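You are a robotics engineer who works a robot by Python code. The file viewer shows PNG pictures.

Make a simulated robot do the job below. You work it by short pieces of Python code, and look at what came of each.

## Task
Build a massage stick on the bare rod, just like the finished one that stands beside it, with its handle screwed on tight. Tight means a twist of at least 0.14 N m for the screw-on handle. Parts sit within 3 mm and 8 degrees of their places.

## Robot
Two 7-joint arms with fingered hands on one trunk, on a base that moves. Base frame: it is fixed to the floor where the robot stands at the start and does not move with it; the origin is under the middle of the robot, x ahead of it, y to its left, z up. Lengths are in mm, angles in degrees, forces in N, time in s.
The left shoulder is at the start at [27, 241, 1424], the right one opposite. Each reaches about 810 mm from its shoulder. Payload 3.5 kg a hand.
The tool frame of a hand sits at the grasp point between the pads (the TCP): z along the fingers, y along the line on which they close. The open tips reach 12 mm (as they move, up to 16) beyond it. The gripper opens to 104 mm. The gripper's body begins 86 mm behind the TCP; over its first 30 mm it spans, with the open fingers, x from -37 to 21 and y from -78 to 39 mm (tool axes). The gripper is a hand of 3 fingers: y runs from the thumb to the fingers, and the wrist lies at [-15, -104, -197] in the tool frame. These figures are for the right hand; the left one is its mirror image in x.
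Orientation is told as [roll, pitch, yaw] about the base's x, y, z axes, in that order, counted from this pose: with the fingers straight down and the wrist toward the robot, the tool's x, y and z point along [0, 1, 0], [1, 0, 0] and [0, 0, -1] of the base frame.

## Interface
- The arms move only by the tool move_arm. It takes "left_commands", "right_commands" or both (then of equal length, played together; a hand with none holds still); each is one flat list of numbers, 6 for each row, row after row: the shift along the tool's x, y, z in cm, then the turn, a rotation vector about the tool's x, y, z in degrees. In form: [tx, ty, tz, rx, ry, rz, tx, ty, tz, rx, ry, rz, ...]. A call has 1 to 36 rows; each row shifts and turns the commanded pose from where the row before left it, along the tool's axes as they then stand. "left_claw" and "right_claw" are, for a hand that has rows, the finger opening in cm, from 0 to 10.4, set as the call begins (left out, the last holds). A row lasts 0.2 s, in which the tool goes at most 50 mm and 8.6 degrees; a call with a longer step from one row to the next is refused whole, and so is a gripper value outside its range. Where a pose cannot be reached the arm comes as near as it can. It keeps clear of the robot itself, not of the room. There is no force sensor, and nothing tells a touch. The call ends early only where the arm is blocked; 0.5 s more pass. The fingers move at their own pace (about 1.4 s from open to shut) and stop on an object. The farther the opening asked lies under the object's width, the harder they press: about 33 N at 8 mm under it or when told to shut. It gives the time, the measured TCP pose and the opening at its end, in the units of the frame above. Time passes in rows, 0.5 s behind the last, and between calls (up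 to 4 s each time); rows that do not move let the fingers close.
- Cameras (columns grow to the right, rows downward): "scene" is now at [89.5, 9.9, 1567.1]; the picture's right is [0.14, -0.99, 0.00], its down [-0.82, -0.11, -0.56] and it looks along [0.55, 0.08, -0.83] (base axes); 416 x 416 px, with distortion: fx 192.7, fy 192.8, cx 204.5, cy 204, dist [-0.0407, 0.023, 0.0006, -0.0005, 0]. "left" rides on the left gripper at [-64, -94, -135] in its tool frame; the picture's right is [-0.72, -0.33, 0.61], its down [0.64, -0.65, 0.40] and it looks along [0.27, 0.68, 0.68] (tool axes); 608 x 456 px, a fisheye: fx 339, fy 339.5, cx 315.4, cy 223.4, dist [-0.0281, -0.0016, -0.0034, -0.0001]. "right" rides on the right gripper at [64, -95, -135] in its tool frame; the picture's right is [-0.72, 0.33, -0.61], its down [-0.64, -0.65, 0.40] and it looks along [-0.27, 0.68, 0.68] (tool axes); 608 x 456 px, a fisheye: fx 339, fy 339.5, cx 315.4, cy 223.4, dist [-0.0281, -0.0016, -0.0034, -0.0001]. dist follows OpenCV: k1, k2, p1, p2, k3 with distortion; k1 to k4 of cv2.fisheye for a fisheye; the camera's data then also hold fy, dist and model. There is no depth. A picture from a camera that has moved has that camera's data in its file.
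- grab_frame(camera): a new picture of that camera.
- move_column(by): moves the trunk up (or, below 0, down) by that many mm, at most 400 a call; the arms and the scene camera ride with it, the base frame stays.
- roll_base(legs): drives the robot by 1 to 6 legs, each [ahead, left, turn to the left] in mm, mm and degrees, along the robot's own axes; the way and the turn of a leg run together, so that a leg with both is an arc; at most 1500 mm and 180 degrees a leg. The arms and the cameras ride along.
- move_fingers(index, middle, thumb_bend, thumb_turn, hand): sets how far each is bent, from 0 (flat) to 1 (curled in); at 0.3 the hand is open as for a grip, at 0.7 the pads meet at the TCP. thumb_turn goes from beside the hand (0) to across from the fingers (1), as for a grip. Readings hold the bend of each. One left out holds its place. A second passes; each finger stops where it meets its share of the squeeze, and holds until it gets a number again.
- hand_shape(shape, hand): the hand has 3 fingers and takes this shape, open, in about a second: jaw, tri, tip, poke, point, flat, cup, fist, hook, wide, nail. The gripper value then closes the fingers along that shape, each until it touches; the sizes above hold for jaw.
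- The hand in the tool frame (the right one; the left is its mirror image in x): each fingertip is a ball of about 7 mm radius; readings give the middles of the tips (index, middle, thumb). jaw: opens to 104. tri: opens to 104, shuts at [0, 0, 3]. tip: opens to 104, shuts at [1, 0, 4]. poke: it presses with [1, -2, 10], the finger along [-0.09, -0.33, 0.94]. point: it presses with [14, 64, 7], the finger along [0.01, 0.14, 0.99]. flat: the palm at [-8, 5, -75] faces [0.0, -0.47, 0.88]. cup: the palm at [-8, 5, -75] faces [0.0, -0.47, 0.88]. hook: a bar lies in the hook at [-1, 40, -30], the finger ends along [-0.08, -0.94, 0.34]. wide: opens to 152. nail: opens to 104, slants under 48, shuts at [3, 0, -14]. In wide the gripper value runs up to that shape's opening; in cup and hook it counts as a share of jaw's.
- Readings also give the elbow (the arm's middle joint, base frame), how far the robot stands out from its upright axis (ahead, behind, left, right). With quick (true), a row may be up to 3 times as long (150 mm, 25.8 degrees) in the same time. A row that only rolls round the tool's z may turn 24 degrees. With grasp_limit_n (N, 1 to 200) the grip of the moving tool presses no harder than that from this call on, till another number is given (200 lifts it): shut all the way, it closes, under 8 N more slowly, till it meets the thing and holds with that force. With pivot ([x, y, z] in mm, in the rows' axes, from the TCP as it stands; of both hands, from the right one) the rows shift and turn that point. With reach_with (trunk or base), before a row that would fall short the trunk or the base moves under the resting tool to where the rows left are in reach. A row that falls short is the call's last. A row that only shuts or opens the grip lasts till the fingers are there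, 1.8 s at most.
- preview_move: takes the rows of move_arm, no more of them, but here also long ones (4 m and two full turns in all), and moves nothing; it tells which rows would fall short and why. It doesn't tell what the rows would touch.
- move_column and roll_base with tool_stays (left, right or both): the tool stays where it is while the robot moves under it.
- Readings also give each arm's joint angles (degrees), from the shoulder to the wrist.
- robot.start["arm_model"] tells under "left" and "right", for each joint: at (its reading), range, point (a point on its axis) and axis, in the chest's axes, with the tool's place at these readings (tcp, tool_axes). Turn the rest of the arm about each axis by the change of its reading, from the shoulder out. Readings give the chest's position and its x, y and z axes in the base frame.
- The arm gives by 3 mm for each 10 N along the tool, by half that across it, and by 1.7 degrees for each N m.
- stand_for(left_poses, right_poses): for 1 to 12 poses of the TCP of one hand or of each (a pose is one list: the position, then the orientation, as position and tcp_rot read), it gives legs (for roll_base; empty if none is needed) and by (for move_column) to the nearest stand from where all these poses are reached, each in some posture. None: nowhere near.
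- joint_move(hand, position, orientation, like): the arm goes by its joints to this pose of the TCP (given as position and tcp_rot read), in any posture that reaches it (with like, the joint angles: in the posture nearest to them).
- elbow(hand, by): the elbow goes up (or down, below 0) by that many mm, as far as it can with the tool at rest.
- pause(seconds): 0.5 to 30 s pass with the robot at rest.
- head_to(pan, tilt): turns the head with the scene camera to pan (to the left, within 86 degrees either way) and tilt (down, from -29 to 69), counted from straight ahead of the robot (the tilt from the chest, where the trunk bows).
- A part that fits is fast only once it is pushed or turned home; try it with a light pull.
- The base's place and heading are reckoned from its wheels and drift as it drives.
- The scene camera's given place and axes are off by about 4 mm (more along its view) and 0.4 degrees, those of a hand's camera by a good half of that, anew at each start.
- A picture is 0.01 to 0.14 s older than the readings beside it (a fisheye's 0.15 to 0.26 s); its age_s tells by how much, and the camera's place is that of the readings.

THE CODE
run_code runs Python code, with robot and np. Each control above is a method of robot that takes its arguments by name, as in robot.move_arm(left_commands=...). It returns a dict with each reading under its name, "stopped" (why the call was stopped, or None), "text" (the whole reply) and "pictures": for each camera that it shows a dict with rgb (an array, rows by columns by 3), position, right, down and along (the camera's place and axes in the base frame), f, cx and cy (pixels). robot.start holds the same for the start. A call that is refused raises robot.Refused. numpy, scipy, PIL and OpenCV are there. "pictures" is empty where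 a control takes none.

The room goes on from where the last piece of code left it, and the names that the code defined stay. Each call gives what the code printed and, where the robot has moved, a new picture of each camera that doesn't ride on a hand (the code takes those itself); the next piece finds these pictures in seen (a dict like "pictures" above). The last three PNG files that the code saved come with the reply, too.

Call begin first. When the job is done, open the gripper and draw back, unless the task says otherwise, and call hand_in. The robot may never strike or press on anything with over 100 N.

Request:
begin()

```text
The code runs in /workdir/runs/start0.
clock: 0.0
left_position: [377.3, 159.7, 1155.2]
left_tcp_rot: [0.1, -0.1, 0.1]
left_width: 103.6
left_shape: jaw
left_bend: [0.3, 0.3, 0.3, 0.97]
left_fingertips: [[-6.2, 57.9, 3.2], [11.3, 59.1, 3.8], [0.4, -59.2, 0.8]]
left_joint angles: [14.6, 9.0, -20.5, 137.7, -0.4, -112.7, 22.2]
left_elbow: [120.5, 278.7, 1137.7]
right_position: [555.7, -177.4, 1090.9]
right_tcp_rot: [0.0, -0.1, -0.1]
right_width: 103.5
right_shape: jaw
right_bend: [0.3, 0.3, 0.3, 0.97]
right_fingertips: [[6.2, 57.5, 3.3], [-11.5, 59.4, 4.8], [0.0, -58.8, 1.4]]
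right_joint angles: [43.9, 26.4, -44.7, 90.7, 23.4, -76.8, 40.7]
right_elbow: [231.4, -357.2, 1231.6]
trunk travel left (down, up): [-518.0, 236.0]
robot x, y, heading: [2.3, -1.1, -0.1]
stands out: [632.0, 240.0, 340.0, 433.0]
chest position: [6.6, 0.6, 1425.4]
chest axes: [[0.9998, 0.0, -0.0182], [0.0, 1.0, 0.0], [0.0182, 0.0, 0.9998]]
head pan, tilt: [7.9, 56.0]
at 0 s; pictures: scene
```

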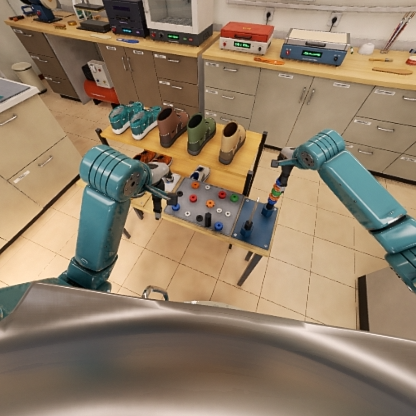

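```python
from PIL import Image
import cv2, json
print(robot.start.keys())
print(robot.start["arm_model"])
def show(cam,name=None,scale=1):
    r=robot.grab_frame(camera=cam)
    p=r["pictures"][cam]
    im=Image.fromarray(p["rgb"])
    if scale!=1: im=im.resize((int(im.width*scale),int(im.height*scale)),Image.LANCZOS)
    im.save(name or cam+".png")
    return p
ps=show("scene",scale=3)
pl=show("left",scale=2)
pr=show("right",scale=2)
print({k:v for k,v in pl.items() if k!='rgb'})
print({k:v for k,v in ps.items() if k!='rgb'})
```

```text
dict_keys(['stopped', 'text', 'clock', 'left_position', 'left_tcp_rot', 'left_width', 'left_shape', 'left_bend', 'left_fingertips', 'left_joint angles', 'left_elbow', 'right_position', 'right_tcp_rot', 'right_width', 'right_shape', 'right_bend', 'right_fingertips', 'right_joint angles', 'right_elbow', 'trunk travel left (down, up)', 'robot x, y, heading', 'stands out', 'chest position', 'chest axes', 'head pan, tilt', 'pictures', 'arm_model'])
{'left': {'at': [14.55, 8.96, -20.53, 137.68, -0.38, -112.66, 22.19], 'range': [[-66.0, 170.0], [-23.0, 147.0], [-147.0, 147.0], [2.0, 144.0], [-164.0, 164.0], [-115.0, 115.0], [-172.0, 172.0]], 'point': [[20.0, 173.5, 0.0], [20.0, 240.5, 0.0], [42.5, 254.6, -86.5], [121.3, 277.6, -283.1], [184.5, 242.2, -223.8], [267.0, 176.2, -66.7], [300.9, 176.2, -110.1]], 'axis': [[0.0, -1.0, 0.0], [0.9679, 0.0, 0.2513], [-0.2482, -0.1558, 0.9561], [-0.3028, -0.925, -0.2294], [-0.436, 0.3485, -0.8297], [-0.2972, -0.926, -0.2327], [-0.6159, -0.0004, 0.7879]], 'slides': [False, False, False, False, False, False, False], 'tcp': [375.0, 161.2, -262.1], 'tool_axes': [[-0.0004, 1.0, 0.0002], [0.9998, 0.0004, 0.0177], [0.0177, 0.0002, -0.9998]]}, 'right': {'at': [43.92, 26.42, -44.68, 90.68, 23.4, -76.84, 40.66],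 'range': [[-66.0, 170.0], [-23.0, 147.0], [-147.0, 147.0], [2.0, 144.0], [-164.0, 164.0], [-115.0, 115.0], [-172.0, 172.0]], 'point': [[20.0, -173.5, 0.0], [20.0, -240.5, 0.0], [76.2, -280.8, -58.4], [228.3, -356.6, -186.9], [310.7, -312.6, -180.8], [447.3, -192.4, -128.6], [481.2, -192.4, -171.9]], 'axis': [[0.0, -1.0, 0.0], [-0.7203, 0.0, -0.6936], [0.6212, -0.445, -0.6451], [0.287, -0.6368, 0.7156], [0.7218, 0.6349, 0.2755], [0.5136, -0.7581, 0.4018], [0.6162, 0.0, -0.7876]], 'slides': [False, False, False, False, False, False, False], 'tcp': [555.3, -177.4, -323.9], 'tool_axes': [[-0.0006, 1.0, -0.0005], [0.9998, 0.0006, 0.0181], [0.0181, -0.0005, -0.9998]]}}
{'position': array([ 282.5,   97.2, 1290.5]), 'right': array([-0.3279, -0.7184, -0.6134]), 'down': array([-0.6532,  0.6415, -0.4022]), 'along': array([ 0.6824,  0.2689, -0.6797]), 'f': 339.0, 'cx': 315.4, 'cy': 223.4, 'fy': 339.5, 'dist': array([-0.0281, -0.0016, -0.0034, -0.0001]), 'model': 'fisheye', 'age_s': 0.219}
{'position': array([  89.5,    9.9, 1567.1]), 'right': array([ 0.1379, -0.9904,  0.    ]), 'down': array([-0.8213, -0.1143, -0.5589]), 'along': array([ 0.5536,  0.0771, -0.8292]), 'f': 192.7, 'cx': 204.5, 'cy': 204.0, 'fy': 192.8, 'dist': array([-0.0407,  0.023 ,  0.0006, -0.0005,  0.    ]), 'model': 'radial', 'age_s': 0.05}
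at 0 s; pictures: scene.png, left.png, right.png
```

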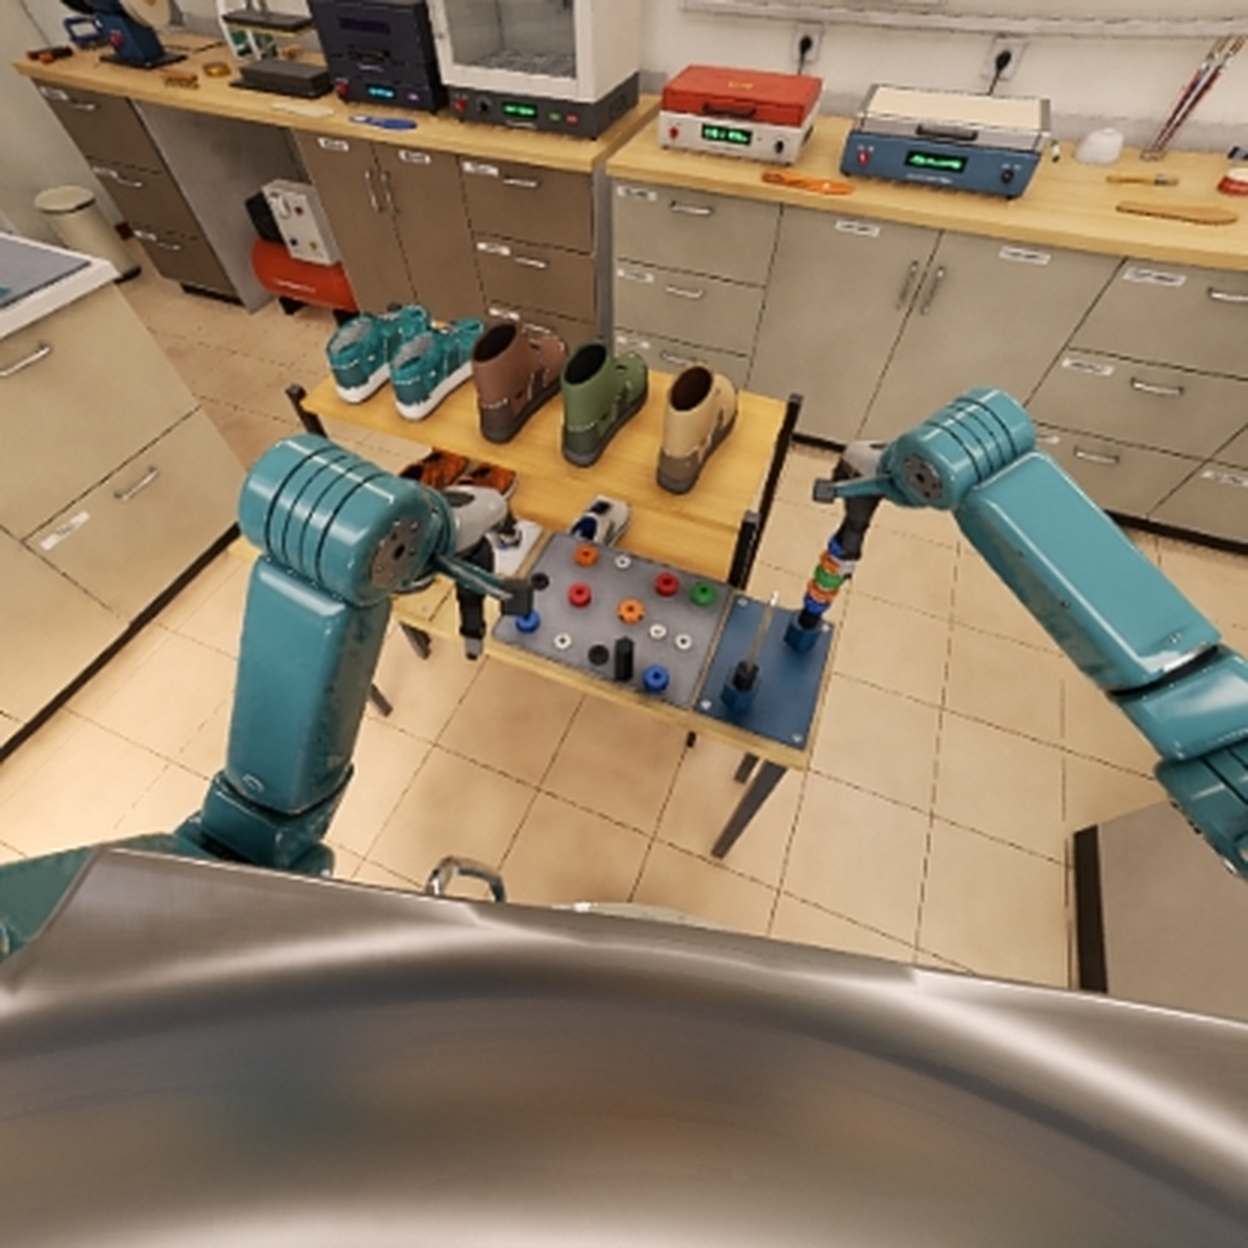

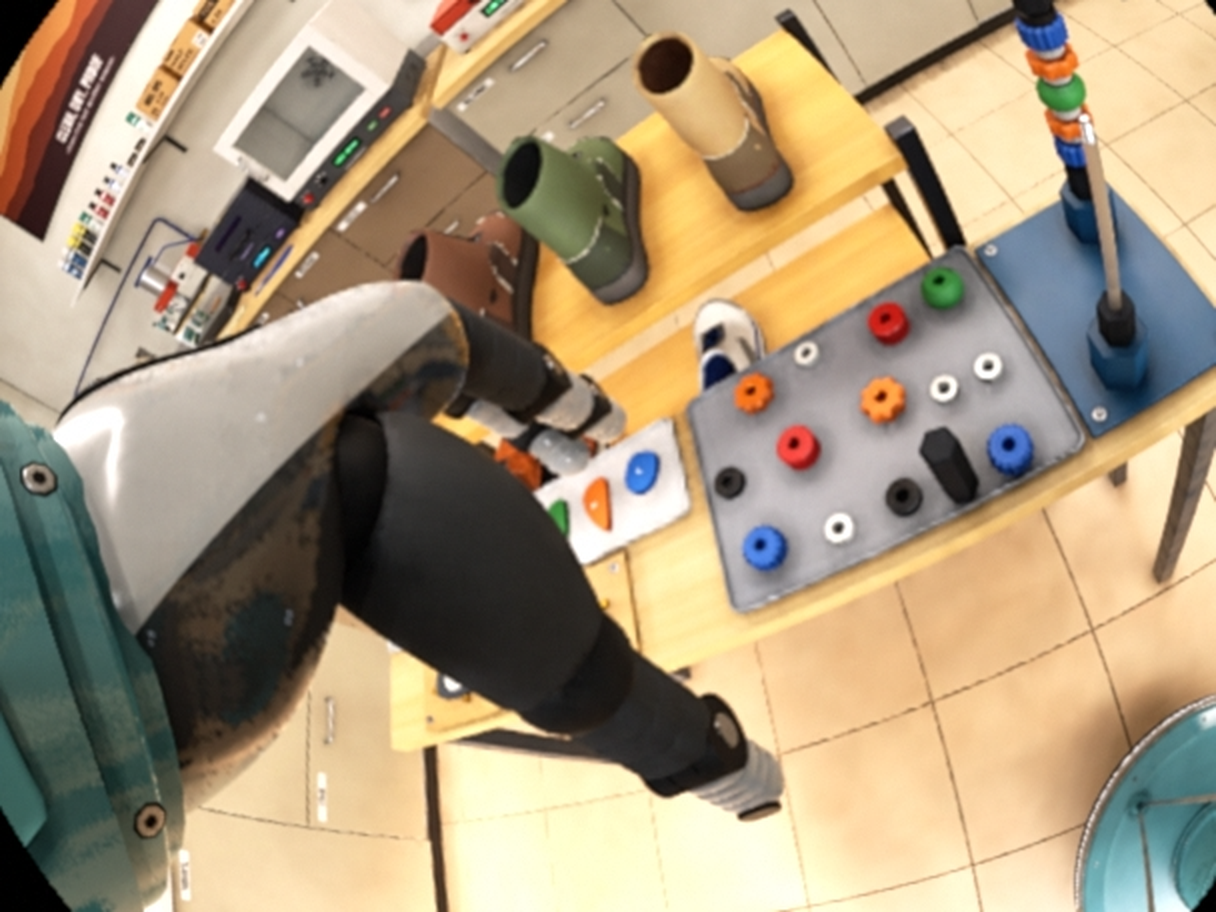

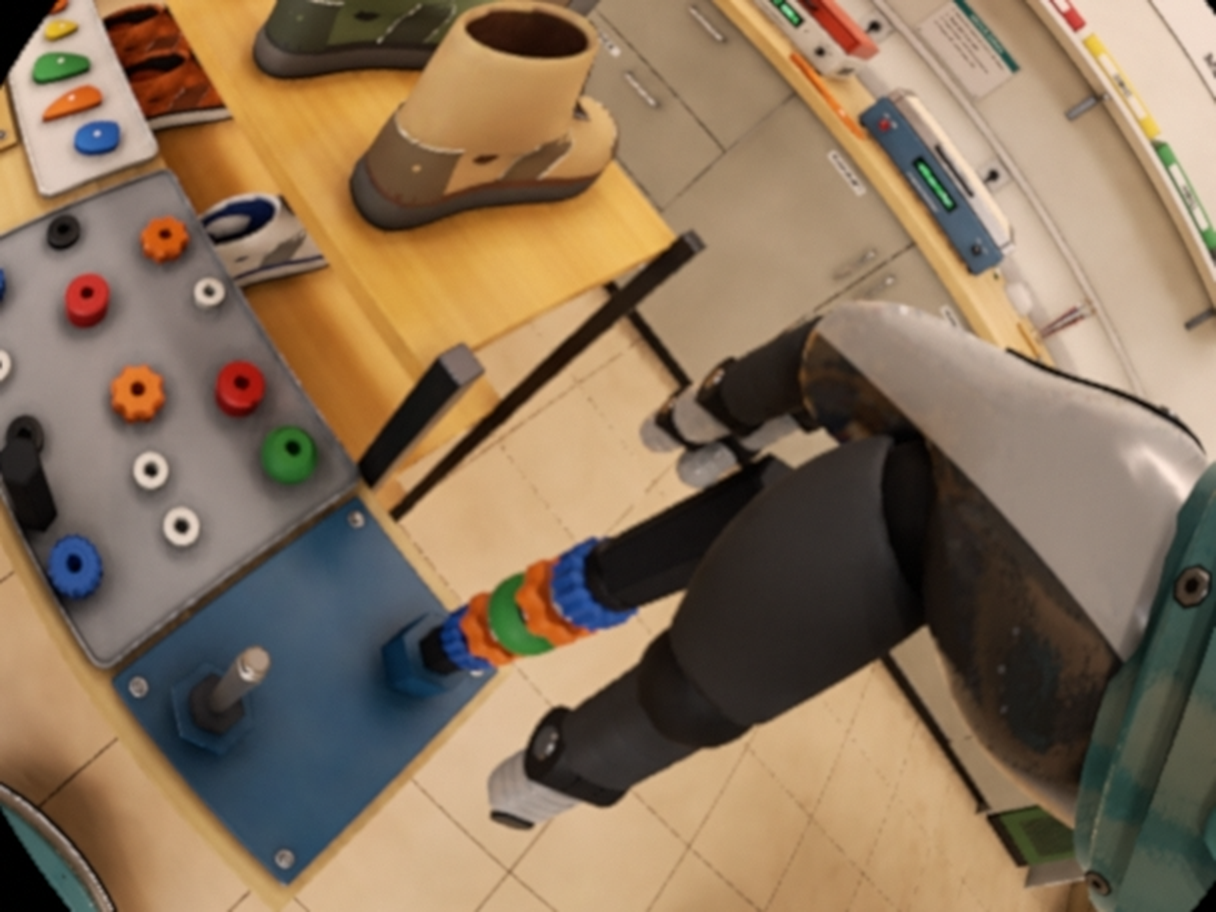

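```python
from scipy.spatial.transform import Rotation as Rot
from scipy.optimize import least_squares
def Kof(p): return np.array([[p['f'],0,p['cx']],[0,p.get('fy',p['f']),p['cy']],[0,0,1.]])
def Rof(p): return np.array([p['right'],p['down'],p['along']],float).T
def ray(p,u,v):
    pt=np.array([[[u,v]]],float)
    if p['model']=='fisheye': n=cv2.fisheye.undistortPoints(pt,Kof(p),np.array(p['dist'],float))[0,0]
    else: n=cv2.undistortPoints(pt,Kof(p),np.array(p['dist'],float))[0,0]
    d=Rof(p)@np.array([n[0],n[1],1.]); return np.array(p['position'],float),d/np.linalg.norm(d)
def proj(p,X):
    X=np.atleast_2d(np.array(X,float)); c=(X-p['position'])@Rof(p)
    if p['model']=='fisheye':
        r=np.hypot(c[:,0],c[:,1]); th=np.arctan2(r,c[:,2]); k=p['dist']
        td=th*(1+k[0]*th**2+k[1]*th**4+k[2]*th**6+k[3]*th**8)
        s=td/np.maximum(r,1e-9)
        return np.stack([p['f']*c[:,0]*s+p['cx'],p['fy']*c[:,1]*s+p['cy']],1)
    o,_=cv2.projectPoints(c,np.zeros(3),np.zeros(3),Kof(p),np.array(p['dist'],float)); return o[:,0]
def tri(obs):
    A=np.zeros((3,3));b=np.zeros(3);rs=[]
    for p,u,v in obs:
        o,d=ray(p,u,v);M=np.eye(3)-np.outer(d,d);A+=M;b+=M@o;rs.append((o,M))
    X=np.linalg.solve(A,b)
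    return X.round(1),[round(float(np.linalg.norm(M@(X-o))),1) for o,M in rs]
def onz(p,u,v,z):
    o,d=ray(p,u,v); return o+d*(z-o[2])/d[2]
def s2(u,v,s=2): return ((u+.5)/s-.5,(v+.5)/s-.5)
pts={'green':((941,281),(292,447),(703,590)),'red1':((888,316),(241,382),(667,580)),'orange1':((882,394),(137,388),(630,607)),
'orange2':((753,388),(164,234),(586,552)),'white1':((988,365),(182,526),(684,640)),'white2':((943,388),(150,469),(658,630)),'blue1':((1010,444),(74,563),(656,675)),
'rodtop':((1087,121),(256,660),(775,596)),'screwA':((1099,414),(138,686),(706,705)),'screwB':((991,250),(356,519),(743,602))}
for k,(a,b,c) in pts.items():
    print(k,tri([(pl,*s2(*a)),(pr,*s2(*b))]),tri([(pl,*s2(*a)),(pr,*s2(*b)),(ps,*s2(*c,3))]))
```

```text
green (array([679.7, -57.7, 785.5]), [0.2, 0.2]) (array([679.8, -57.9, 784.5]), [0.8, 0.3, 1.0])
red1 (array([690.8,   4.1, 785.6]), [0.6, 0.6]) (array([690.7,   4. , 785.6]), [0.8, 0.5, 0.4])
orange1 (array([631.7,  59.5, 780.4]), [1.2, 1.2]) (array([631.7,  59.5, 779.5]), [1.6, 0.8, 0.8])
orange2 (array([739.9, 151.3, 780.3]), [1.6, 1.6]) (array([739.6, 151.4, 779.4]), [2.4, 0.8, 1.7])
white1 (array([586. , -31.6, 769.3]), [1.7, 1.7]) (array([585.8, -32.5, 769.3]), [2.4, 1.2, 1.8])
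white2 (array([600.1,  13. , 768.7]), [1.8, 1.8]) (array([599.6,  11.7, 769.1]), [2.9, 1.2, 2.6])
blue1 (array([509.9,   6.7, 782.7]), [0.9, 0.9]) (array([509.8,   5.9, 782.4]), [1.6, 0.6, 1.7])
rodtop (array([ 497.8, -118.7, 1029.9]), [0.4, 0.4]) (array([ 497.8, -119.1, 1029.4]), [0.7, 0.2, 0.6])
screwA (array([480.4, -71.6, 765.9]), [1.4, 1.4]) (array([480.3, -73.3, 763. ]), [2.8, 1.4, 3.2])
screwB (array([ 681.3, -125.9,  763.8]), [1.7, 1.7]) (array([ 682.2, -127.4,  760.9]), [2.9, 1.1, 2.5])
at 0 s; pictures: none, as the robot has not moved
```

```python
R0=np.array([[0,1,0],[1,0,0],[0,0,-1.]]).T
def Rrpy(rpy): return Rot.from_euler('xyz',rpy,degrees=True).as_matrix()@R0
def rpyR(R): return Rot.from_matrix(R@R0.T).as_euler('xyz',degrees=True)
S=dict(robot.start)
def upd(r):
    S.update({k:v for k,v in r.items() if k not in('pictures',)})
    if r.get('stopped'): print('STOPPED:',r['stopped'])
    return r
def pose(h): return np.array(S[h+'_position'],float),Rrpy(S[h+'_tcp_rot'])
def rows_to(p0,Ra,p1,Rb,step=30,astep=8,n=None):
    rv=Rot.from_matrix(Ra.T@Rb).as_rotvec()
    if n is None: n=max(1,int(np.ceil(np.linalg.norm(p1-p0)/step)),int(np.ceil(np.degrees(np.linalg.norm(rv))/astep)))
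    rows=[];R=Ra.copy();dR=Rot.from_rotvec(rv/n).as_matrix()
    for i in range(n):
        rows.append(list(R.T@(p1-p0)/n/10)+list(np.degrees(rv/n)));R=R@dR
    return rows
def play(h,rows,claw=None,**kw):
    r=None
    for i in range(0,len(rows),36):
        a={h+'_commands':[float(x) for row in rows[i:i+36] for x in row]}
        if claw is not None and i==0: a[h+'_claw']=claw
        r=upd(robot.move_arm(**a,**kw))
        if r.get('stopped'): break
    return r
def st(h):
    print(h,S[h+'_position'],S[h+'_tcp_rot'],'w',S[h+'_width'],'q',S[h+'_joint angles'],'t',S['clock'])
def goto(h,p=None,rpy=None,step=30,astep=8,claw=None,R=None,quiet=False,**kw):
    p0,Ra=pose(h)
    p1=p0 if p is None else np.array(p,float)
    Rb=R if R is not None else (Ra if rpy is None else Rrpy(rpy))
    r=play(h,rows_to(p0,Ra,p1,Rb,step,astep),claw,**kw)
    if not quiet: st(h)
    return r
def prev(h,p,rpy=None,R=None):
    p0,Ra=pose(h);Rb=R if R is not None else Rrpy(rpy)
    rows=rows_to(p0,Ra,np.array(p,float),Rb,60,15)
    r=robot.preview_move(**{h+'_commands':[float(x) for row in rows for x in row]})
    print(r['text'])
r=goto('right',[540,-177,1200],[0,0,0])
print(r['text']); print(r['pictures'].keys())
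pr2=show('right',scale=2)
```

```text
right [540.5, -177.6, 1200.7] [0.0, -0.1, -0.1] w 103.5 q [52.2, 27.4, -39.9, 101.2, 30.0, -94.0, 40.5] t 1.3
clock: 1.3
left_position: [377.3, 159.7, 1155.1]
left_tcp_rot: [0.1, -0.1, 0.1]
left_width: 103.6
left_shape: jaw
left_bend: [0.3, 0.3, 0.3, 0.97]
left_fingertips: [[-6.2, 57.9, 3.2], [11.3, 59.1, 3.8], [0.4, -59.2, 0.8]]
left_joint angles: [14.5, 9.0, -20.5, 137.7, -0.4, -112.7, 22.2]
left_elbow: [120.5, 278.7, 1137.7]
right_position: [540.5, -177.6, 1200.7]
right_tcp_rot: [0.0, -0.1, -0.1]
right_width: 103.5
right_shape: jaw
right_bend: [0.3, 0.3, 0.3, 0.97]
right_fingertips: [[6.2, 57.5, 3.3], [-11.5, 59.4, 4.8], [0.0, -58.8, 1.4]]
right_joint angles: [52.2, 27.4, -39.9, 101.2, 30.0, -94.0, 40.5]
right_elbow: [255.7, -364.0, 1268.4]
right joints allow a turn about the tool's z of: [40.0, -120.0]
trunk travel left (down, up): [-518.0, 236.0]
robot x, y, heading: [2.3, -1.1, -0.1]
stands out: [616.0, 240.0, 340.0, 438.0]
chest position: [6.6, 0.6, 1425.3]
chest axes: [[0.9998, 0.0, -0.0183], [0.0, 1.0, 0.0], [0.0183, 0.0, 0.9998]]
head pan, tilt: [7.9, 56.0]
dict_keys([])
at 1 s; pictures: scene, right.png
```

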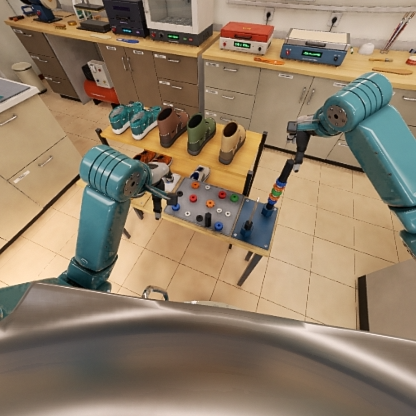

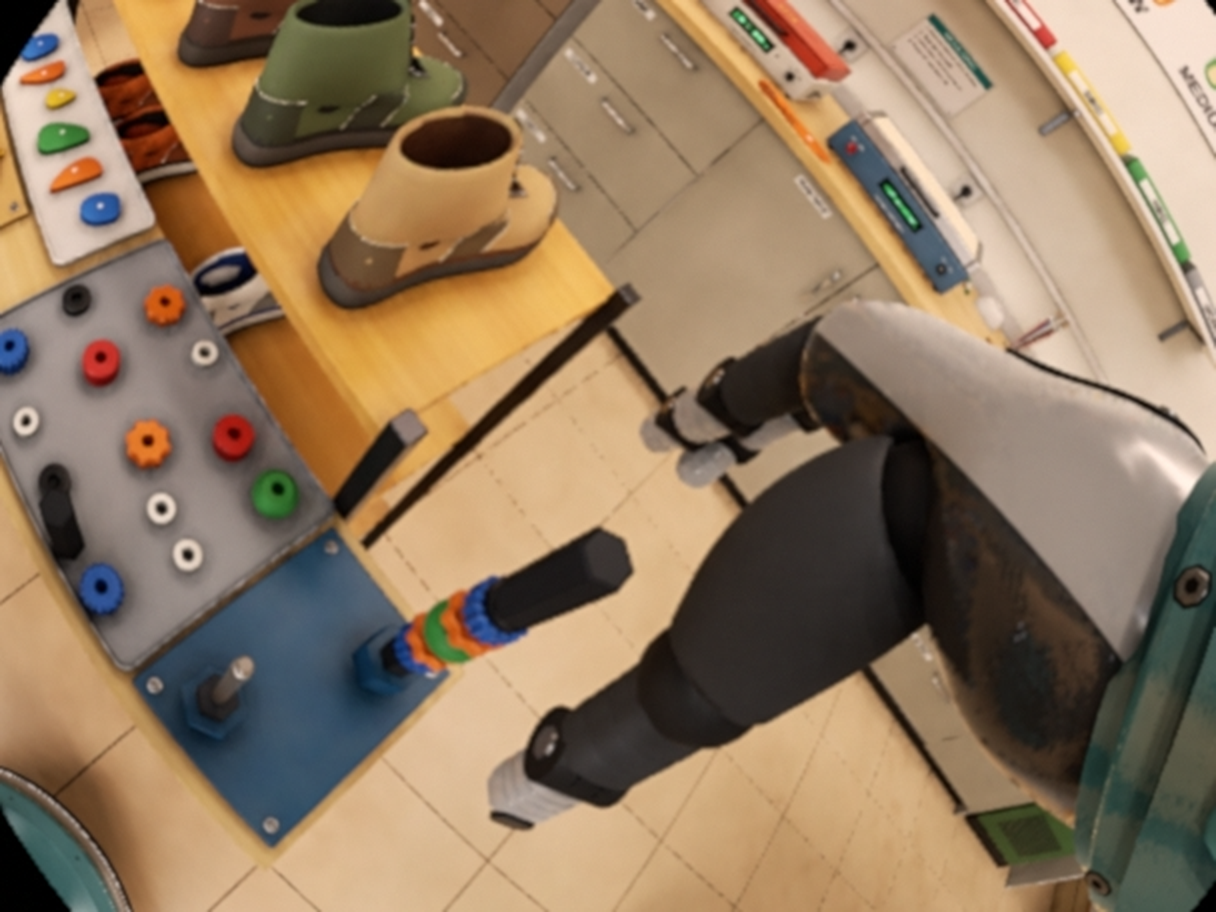

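```python
print('model green',tri([(pl,*s2(1062,93)),(pr,*s2(520,614)),(pr2,*s2(445,632))]))
print('model top',onz(pr2,*s2(607,558),1100), onz(pr2,*s2(607,558),1120))
for n,uv in dict(cornerFR=(268,862),cornerBR=(465,672),plateFL=(133,682),plateBL=(335,527),plateFR=(273,846)).items(): print(n,onz(pr2,*s2(*uv),757).round())
print('post',tri([(pl,*s2(901,128)),(pr,*s2(462,364)),(pr2,*s2(407,426))]))
print('boot',tri([(pl,*s2(666,65)),(pr,*s2(528,33)),(pr2,*s2(458,142))]))
print('handle top',tri([(pl,*s2(938,443)),(pr2,*s2(56,510)),(ps,*s2(625,644,3))]))
CAM={'right':np.array([64,-95,-135.]),'left':np.array([-64,-94,-135.])}
for rpy,cam in [([0,-45,25],[430,-330,980]),([0,-40,40],[470,-370,980]),([0,-30,30],[440,-340,1000])]:
    R=Rrpy(rpy);p=np.array(cam)-R@CAM['right'];print(rpy,p.round(),'along',(R@[-.27,.68,.68]).round(2),'wrist',(p+R@[-15,-104,-197]).round())
    prev('right',p,rpy)
```

```text
model green (array([ 612.3, -213.8,  935.4]), [2.1, 1.0, 2.1])
model top [ 618.44140097 -220.76635799 1100.        ] [ 603.70551304 -211.66131483 1120.        ]
cornerFR [ 410. -224.  757.]
cornerBR [ 662. -295.  757.]
plateFL [468. -57. 757.]
plateBL [ 699. -120.  757.]
plateFR [ 425. -221.  757.]
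post (array([ 731.4, -113.9,  914.1]), [0.8, 0.7, 1.0])
boot (array([8.5160e+02, 2.0000e-01, 1.0481e+03]), [1.2, 0.8, 1.4])
handle top (array([517.9,  55.4, 848.8]), [3.4, 2.5, 1.2])
[0, -45, 25] [ 604. -319.  952.] along [0.99 0.16 0.  ] wrist [ 418. -423. 1017.]
right hand would fall short: row 5 (row 5: the arm is stretched; short by 8.0 mm and 1.0 degrees; the last pose is in reach with the trunk moved by -100.0 mm; with reach_with the robot looks for a place from which the rows are in reach)
right fingertips at the last pose, as now bent (base frame): [[641.0, -295.0, 989.0], [649.0, -309.0, 989.0], [568.0, -336.0, 907.0]]
[0, -40, 40] [ 633. -316.  938.] along [ 0.91  0.41 -0.08] wrist [ 485. -461. 1022.]
right hand would fall short: row 6 (row 6: the arm is stretched; short by 50.0 mm and 9.0 degrees; the last pose is in reach with the trunk moved by -200.0 mm; with reach_with the robot looks for a place from which the rows are in reach)
right fingertips at the last pose, as now bent (base frame): [[664.0, -281.0, 971.0], [677.0, -293.0, 971.0], [599.0, -344.0, 897.0]]
[0, -30, 30] [ 602. -321.  931.] along [ 0.94  0.23 -0.25] wrist [ 446. -428. 1049.]
right hand would fall short: row 6 (row 6: the arm is stretched; short by 10.0 mm and 1.0 degrees; the last pose is in reach with the trunk moved by -100.0 mm; with reach_with the robot looks for a place from which the rows are in reach)
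right fingertips at the last pose, as now bent (base frame): [[643.0, -289.0, 955.0], [653.0, -303.0, 955.0], [558.0, -345.0, 898.0]]
at 1 s; pictures: scene
```

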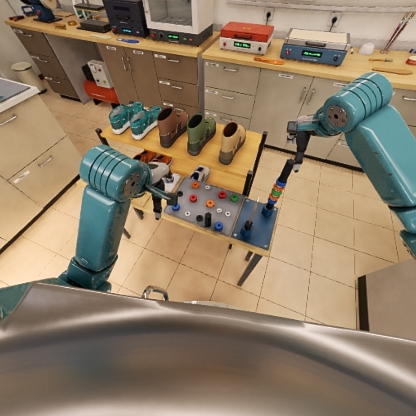

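```python
goto('right',[540,-370,1200],[0,-20,15])
r=upd(robot.move_column(by=-150)); print(r['text'])
prev('right',[580,-345,950],[0,-45,25])
```

```text
right [540.3, -370.1, 1200.4] [0.1, -20.0, 15.4] w 103.5 q [27.1, 60.9, -19.9, 101.7, 60.1, -46.6, 6.7] t 3.2
clock: 5.6
left_position: [376.9, 160.9, 1005.5]
left_tcp_rot: [0.1, -0.2, 0.1]
left_width: 103.6
left_shape: jaw
left_bend: [0.3, 0.3, 0.3, 0.97]
left_fingertips: [[-6.2, 57.9, 3.2], [11.3, 59.1, 3.8], [0.4, -59.2, 0.8]]
left_joint angles: [13.8, 5.3, -19.4, 142.1, -4.9, -114.2, 17.6]
left_elbow: [124.1, 259.3, 981.0]
right_position: [540.6, -369.2, 1051.1]
right_tcp_rot: [0.0, -20.0, 15.3]
right_width: 103.5
right_shape: jaw
right_bend: [0.3, 0.3, 0.3, 0.97]
right_fingertips: [[6.2, 57.5, 3.3], [-11.5, 59.4, 4.8], [0.0, -58.8, 1.4]]
right_joint angles: [24.4, 64.0, -15.9, 106.7, 59.5, -45.7, 9.9]
right_elbow: [122.0, -507.4, 1154.2]
trunk travel left (down, up): [-368.0, 386.0]
robot x, y, heading: [2.2, -1.1, -0.1]
stands out: [611.0, 240.0, 322.0, 581.0]
chest position: [27.6, 0.0, 1275.7]
chest axes: [[0.9969, 0.0, -0.0785], [0.0, 1.0, -0.0001], [0.0785, 0.0001, 0.9969]]
head pan, tilt: [7.9, 56.0]
every row is in reach
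right fingertips at the last pose, as now bent (base frame): [[616.0, -322.0, 986.0], [625.0, -337.0, 986.0], [543.0, -362.0, 904.0]]
at 6 s; pictures: scene
```

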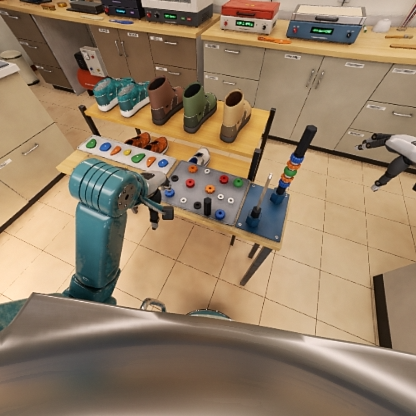

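```python
goto('right',[600,-335,925],[0,-45,32])
pr3=show('right',scale=2)
def crop(p,X,half=60,scale=6,name='crop.png',hw=None):
    u,v=proj(p,X)[0];hw=hw or half
    im=Image.fromarray(p['rgb']).crop((int(u-hw),int(v-half),int(u+hw),int(v+half)))
    im=im.resize((im.width*scale,im.height*scale),Image.BICUBIC);im.save(name);return int(u-hw),int(v-half)
def virt(p,X,size=(800,800),mmpp=0.25,up=(0,0,1),name=None,gam=1.0):
    # virtual pinhole view centred on X, mmpp mm per px at X
    X=np.array(X,float);o=np.array(p['position'],float);z=X-o;D=np.linalg.norm(z);z/=D
    x=np.cross(z,up);x/=np.linalg.norm(x);y=np.cross(z,x)
    W,H=size;uu,vv=np.meshgrid(np.arange(W)-W/2,np.arange(H)-H/2)
    P=X+mmpp*(uu[...,None]*x+vv[...,None]*y)
    m=proj(p,P.reshape(-1,3)).reshape(H,W,2).astype(np.float32)
    im=cv2.remap(p['rgb'],m[...,0],m[...,1],cv2.INTER_CUBIC)
    if gam!=1: im=(255*(im/255.)**gam).astype(np.uint8)
    if name: Image.fromarray(im).save(name)
    v=dict(rgb=im,position=o,right=x,down=y,along=z,f=D/mmpp,fy=D/mmpp,cx=W/2,cy=H/2,dist=np.zeros(5),model='radial')
    return v
def vplane(p,xy,z0,z1,w=80,mmpp=0.25,name=None,gam=1.0,ticks=True):
    # view rectified on the vertical plane through xy facing the camera
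    o=np.array(p['position'],float);n=np.array([xy[0]-o[0],xy[1]-o[1],0]);n/=np.linalg.norm(n);x=np.cross(n,[0,0,1.])
    W=int(w/mmpp);H=int((z1-z0)/mmpp);uu,vv=np.meshgrid(np.arange(W)-W/2,np.arange(H))
    P=np.array([xy[0],xy[1],z1])+mmpp*(uu[...,None]*x+vv[...,None]*np.array([0,0,-1.]))
    m=proj(p,P.reshape(-1,3)).reshape(H,W,2).astype(np.float32)
    im=cv2.remap(p['rgb'],m[...,0],m[...,1],cv2.INTER_CUBIC)
    if gam!=1: im=(255*(im/255.)**gam).astype(np.uint8)
    im=np.ascontiguousarray(im)
    if ticks:
        for z in range(int(np.ceil(z0/10))*10,int(z1),10):
            v=int(round((z1-z)/mmpp));cv2.line(im,(0,v),(14,v),(255,0,255),1);cv2.putText(im,str(z),(16,v+4),0,0.4,(255,0,255),1)
        for k in range(-int(w/20),int(w/20)+1):
            u=int(W/2+k*10/mmpp);cv2.line(im,(u,0),(u,16 if k==0 else 8),(255,0,255),1);cv2.line(im,(u,H),(u,H-(16 if k==0 else 8)),(255,0,255),1)
    if name: Image.fromarray(im).save(name)
    return im
a=vplane(pr3,[612,-214],750,1130,w=120,mmpp=0.3,name='model.png',gam=0.8)
```

```text
right [599.6, -335.4, 922.8] [0.2, -45.1, 31.8] w 103.6 q [23.5, 32.2, -4.9, 63.9, 116.8, -41.5, -89.6] t 7.1
at 7 s; pictures: scene, right.png, model.png
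```

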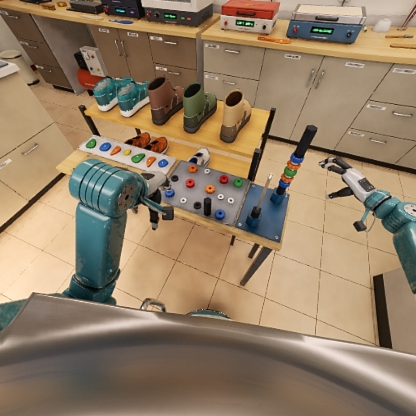

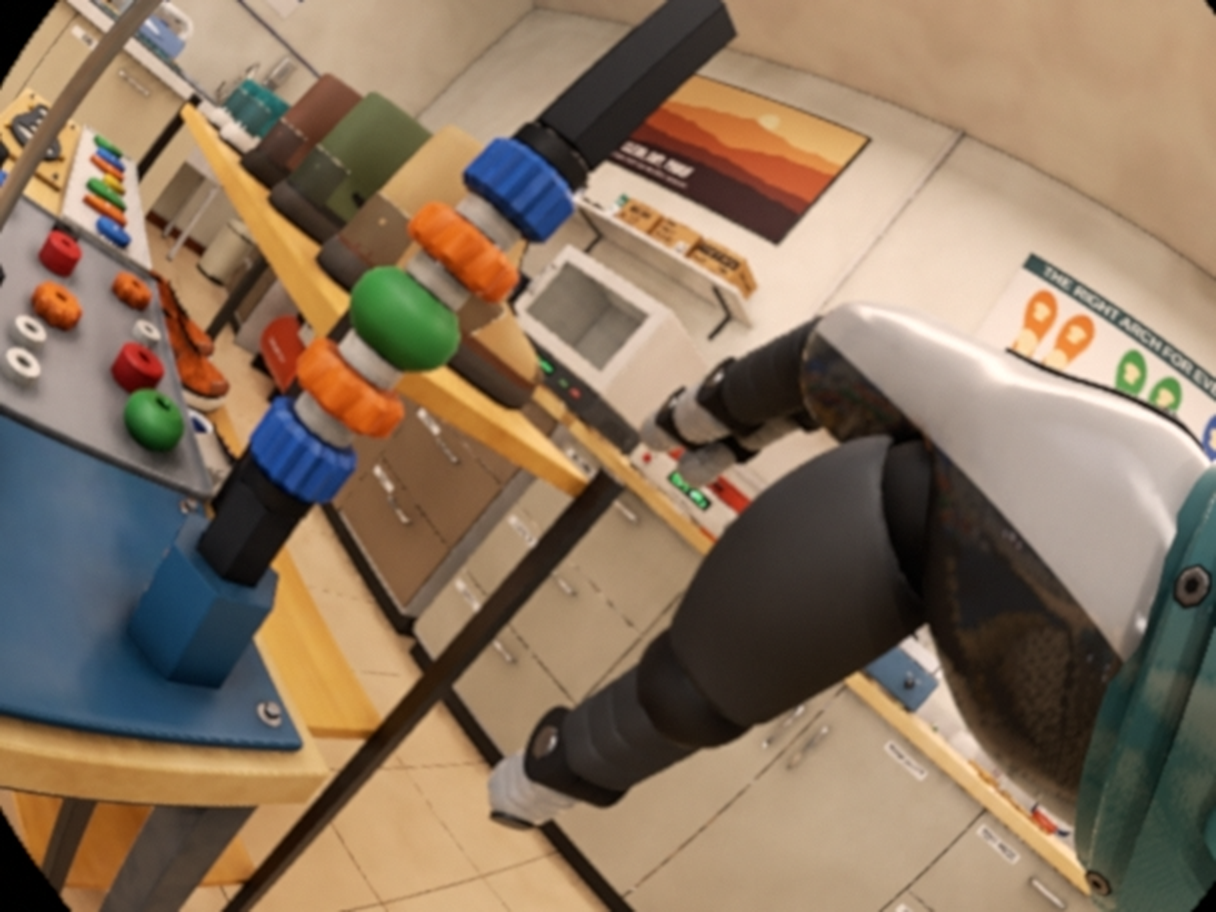

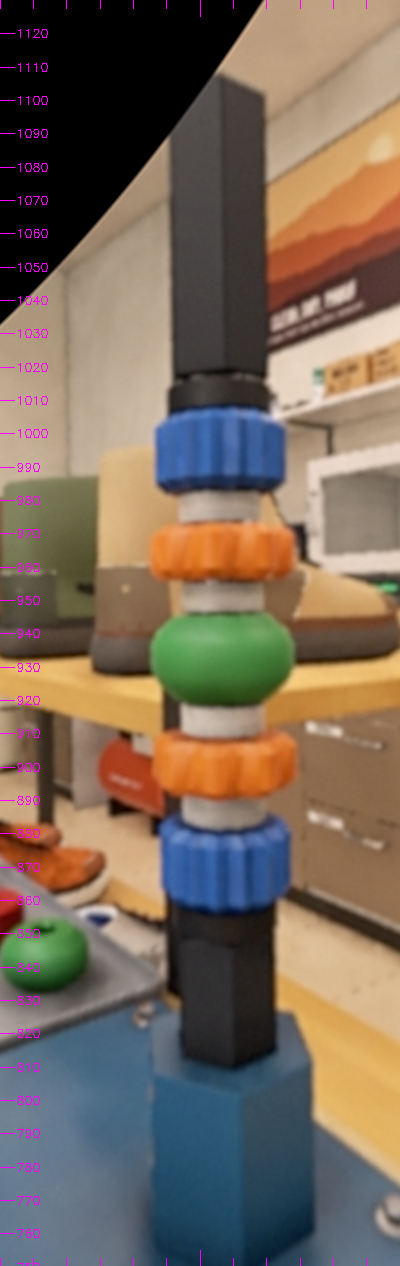

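```python
print('model green',tri([(pl,*s2(1062,93)),(pr,*s2(520,614)),(pr2,*s2(445,632)),(pr3,*s2(405,317))]))
a=vplane(pr3,[613,-220],800,900,w=70,mmpp=0.12,gam=0.5);b=vplane(pr3,[613,-220],960,1060,w=70,mmpp=0.12,gam=0.5)
Image.fromarray(np.hstack([a,b])).save('ends.png')
goto('right',[560,-345,925],[0,-45,32])
goto('right',[500,-300,905],[0,-45,55])
pr4=show('right',scale=2)
a=vplane(pr4,[498,-119],750,1060,w=100,mmpp=0.25,name='rod.png',gam=0.6)
```

```text
model green (array([ 615. , -216.1,  932.5]), [2.0, 0.5, 3.4, 3.3])
right [559.3, -344.6, 924.6] [0.0, -44.8, 31.8] w 103.6 q [13.6, 35.4, -1.0, 74.5, 117.4, -39.8, -86.8] t 7.8
right [499.3, -299.9, 905.7] [-0.6, -45.1, 55.4] w 103.6 q [16.3, 35.7, -3.4, 66.6, 121.7, -65.0, -97.0] t 8.8
at 9 s; pictures: scene, ends.png, right.png, rod.png
```

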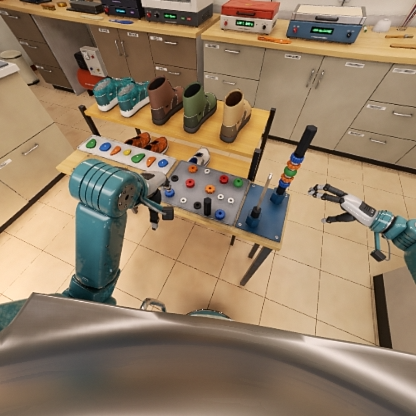

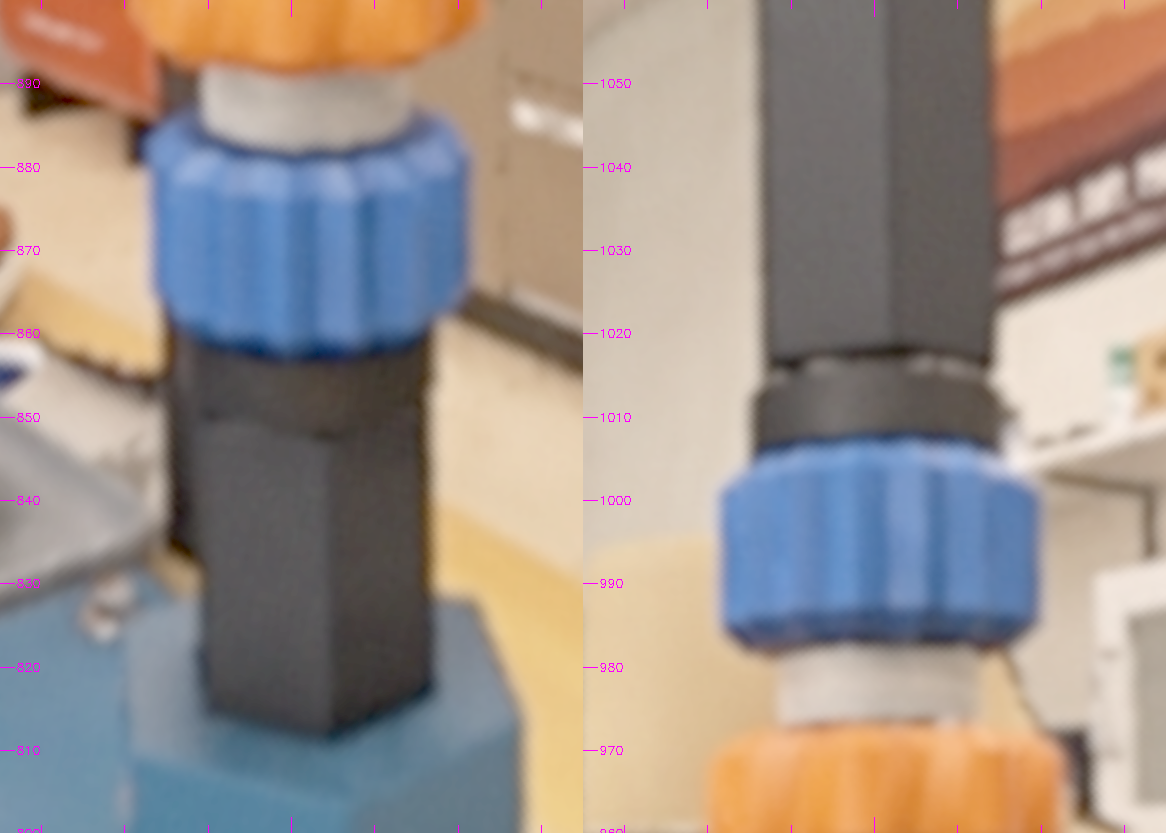

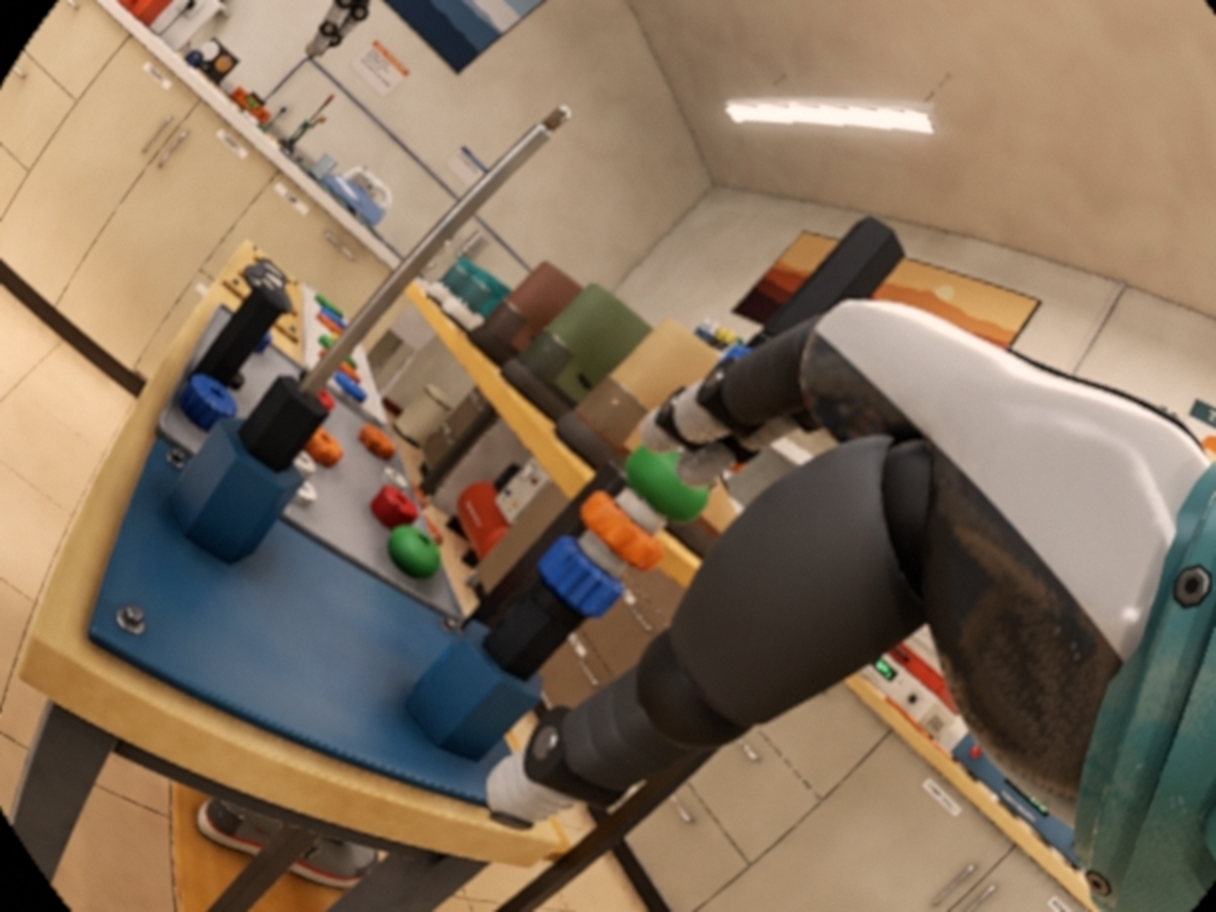

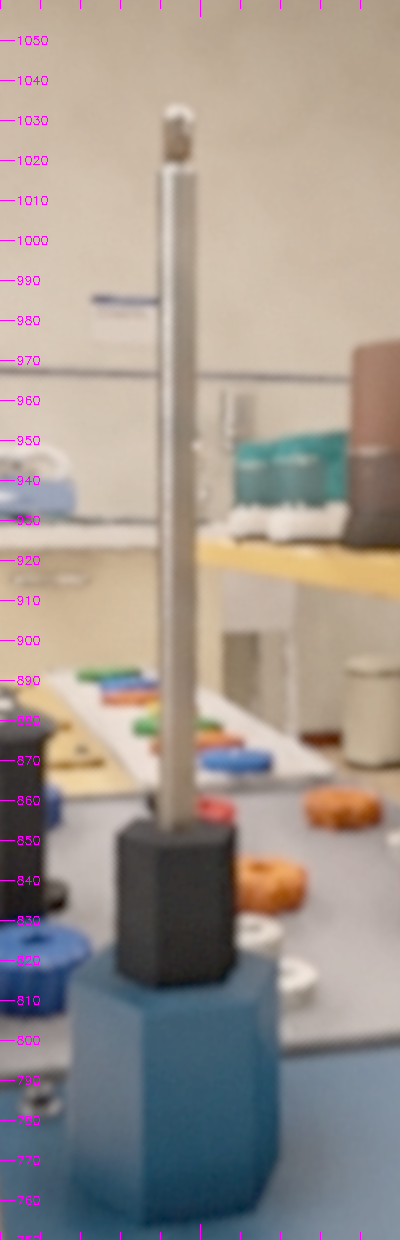

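```python
AM=robot.start['arm_model']
def fk(h,q,pts=False):
    m=AM[h];R=np.eye(3);t=np.zeros(3);P=[]
    for i in range(7):
        a=np.array(m['axis'][i]);a=a/np.linalg.norm(a);p=np.array(m['point'][i])
        P.append(R@p+t)
        Ri=Rot.from_rotvec(a*np.radians(q[i]-m['at'][i])).as_matrix()
        t=R@(p-Ri@p)+t;R=R@Ri
    out=(R@np.array(m['tcp'])+t,R@np.array(m['tool_axes']).T)
    return out+(np.array(P),) if pts else out
def chest(): return np.array(S['chest position']),np.array(S['chest axes']).T
for h in('left','right'):
    c,C=chest();p,R=fk(h,S[h+'_joint angles']);print(h,(c+C@p).round(1),rpyR(C@R).round(1),S[h+'_position'],S[h+'_tcp_rot'])
def ik(h,p,R,q0,ch=None):
    c,C=ch or chest();pt=C.T@(np.array(p)-c);Rt=C.T@R;rg=np.array(AM[h]['range'],float);q0=np.clip(np.array(q0,float),rg[:,0]+3.1,rg[:,1]-3.1)
    def f(q):
        a,B=fk(h,q);return np.r_[a-pt,200*Rot.from_matrix(Rt.T@B).as_rotvec(),0.01*(q-q0)]
    s=least_squares(f,q0,bounds=(rg[:,0]+3,rg[:,1]-3),max_nfev=60)
    return s.x,np.linalg.norm(s.fun[:6])
P=[[740,151,770,0,0,-20],[680,-58,770,0,0,-45],[586,-32,762,0,0,-50],[510,6,770,0,0,-50],[590,215,770,0,0,0],[495,-117,1060,0,0,-45],[495,-117,990,0,0,-45],[495,-117,1110,0,0,10],[495,-117,1110,0,0,-100]]
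print(robot.stand_for(left_poses=P)['text'])
goto('right',[470,-330,930],[0,-45,55])
robot.head_to(pan=0,tilt=62)
pl2=show('left',scale=2)
```

```text
left [ 377.2  162.7 1003.9] [0.1 0.  0. ] [377.0, 161.1, 1005.0] [0.1, -0.1, 0.1]
right [ 500.9 -299.4  904.9] [ -0.7 -45.1  55.4] [499.3, -299.9, 905.7] [-0.6, -45.1, 55.4]
legs: [[75.0, -75.0, 0.0]]
by: -200.0
right [471.5, -329.9, 928.1] [0.3, -45.0, 55.1] w 103.6 q [10.2, 41.6, 0.0, 72.6, 126.3, -66.2, -94.3] t 9.7
at 11 s; pictures: scene, left.png
```

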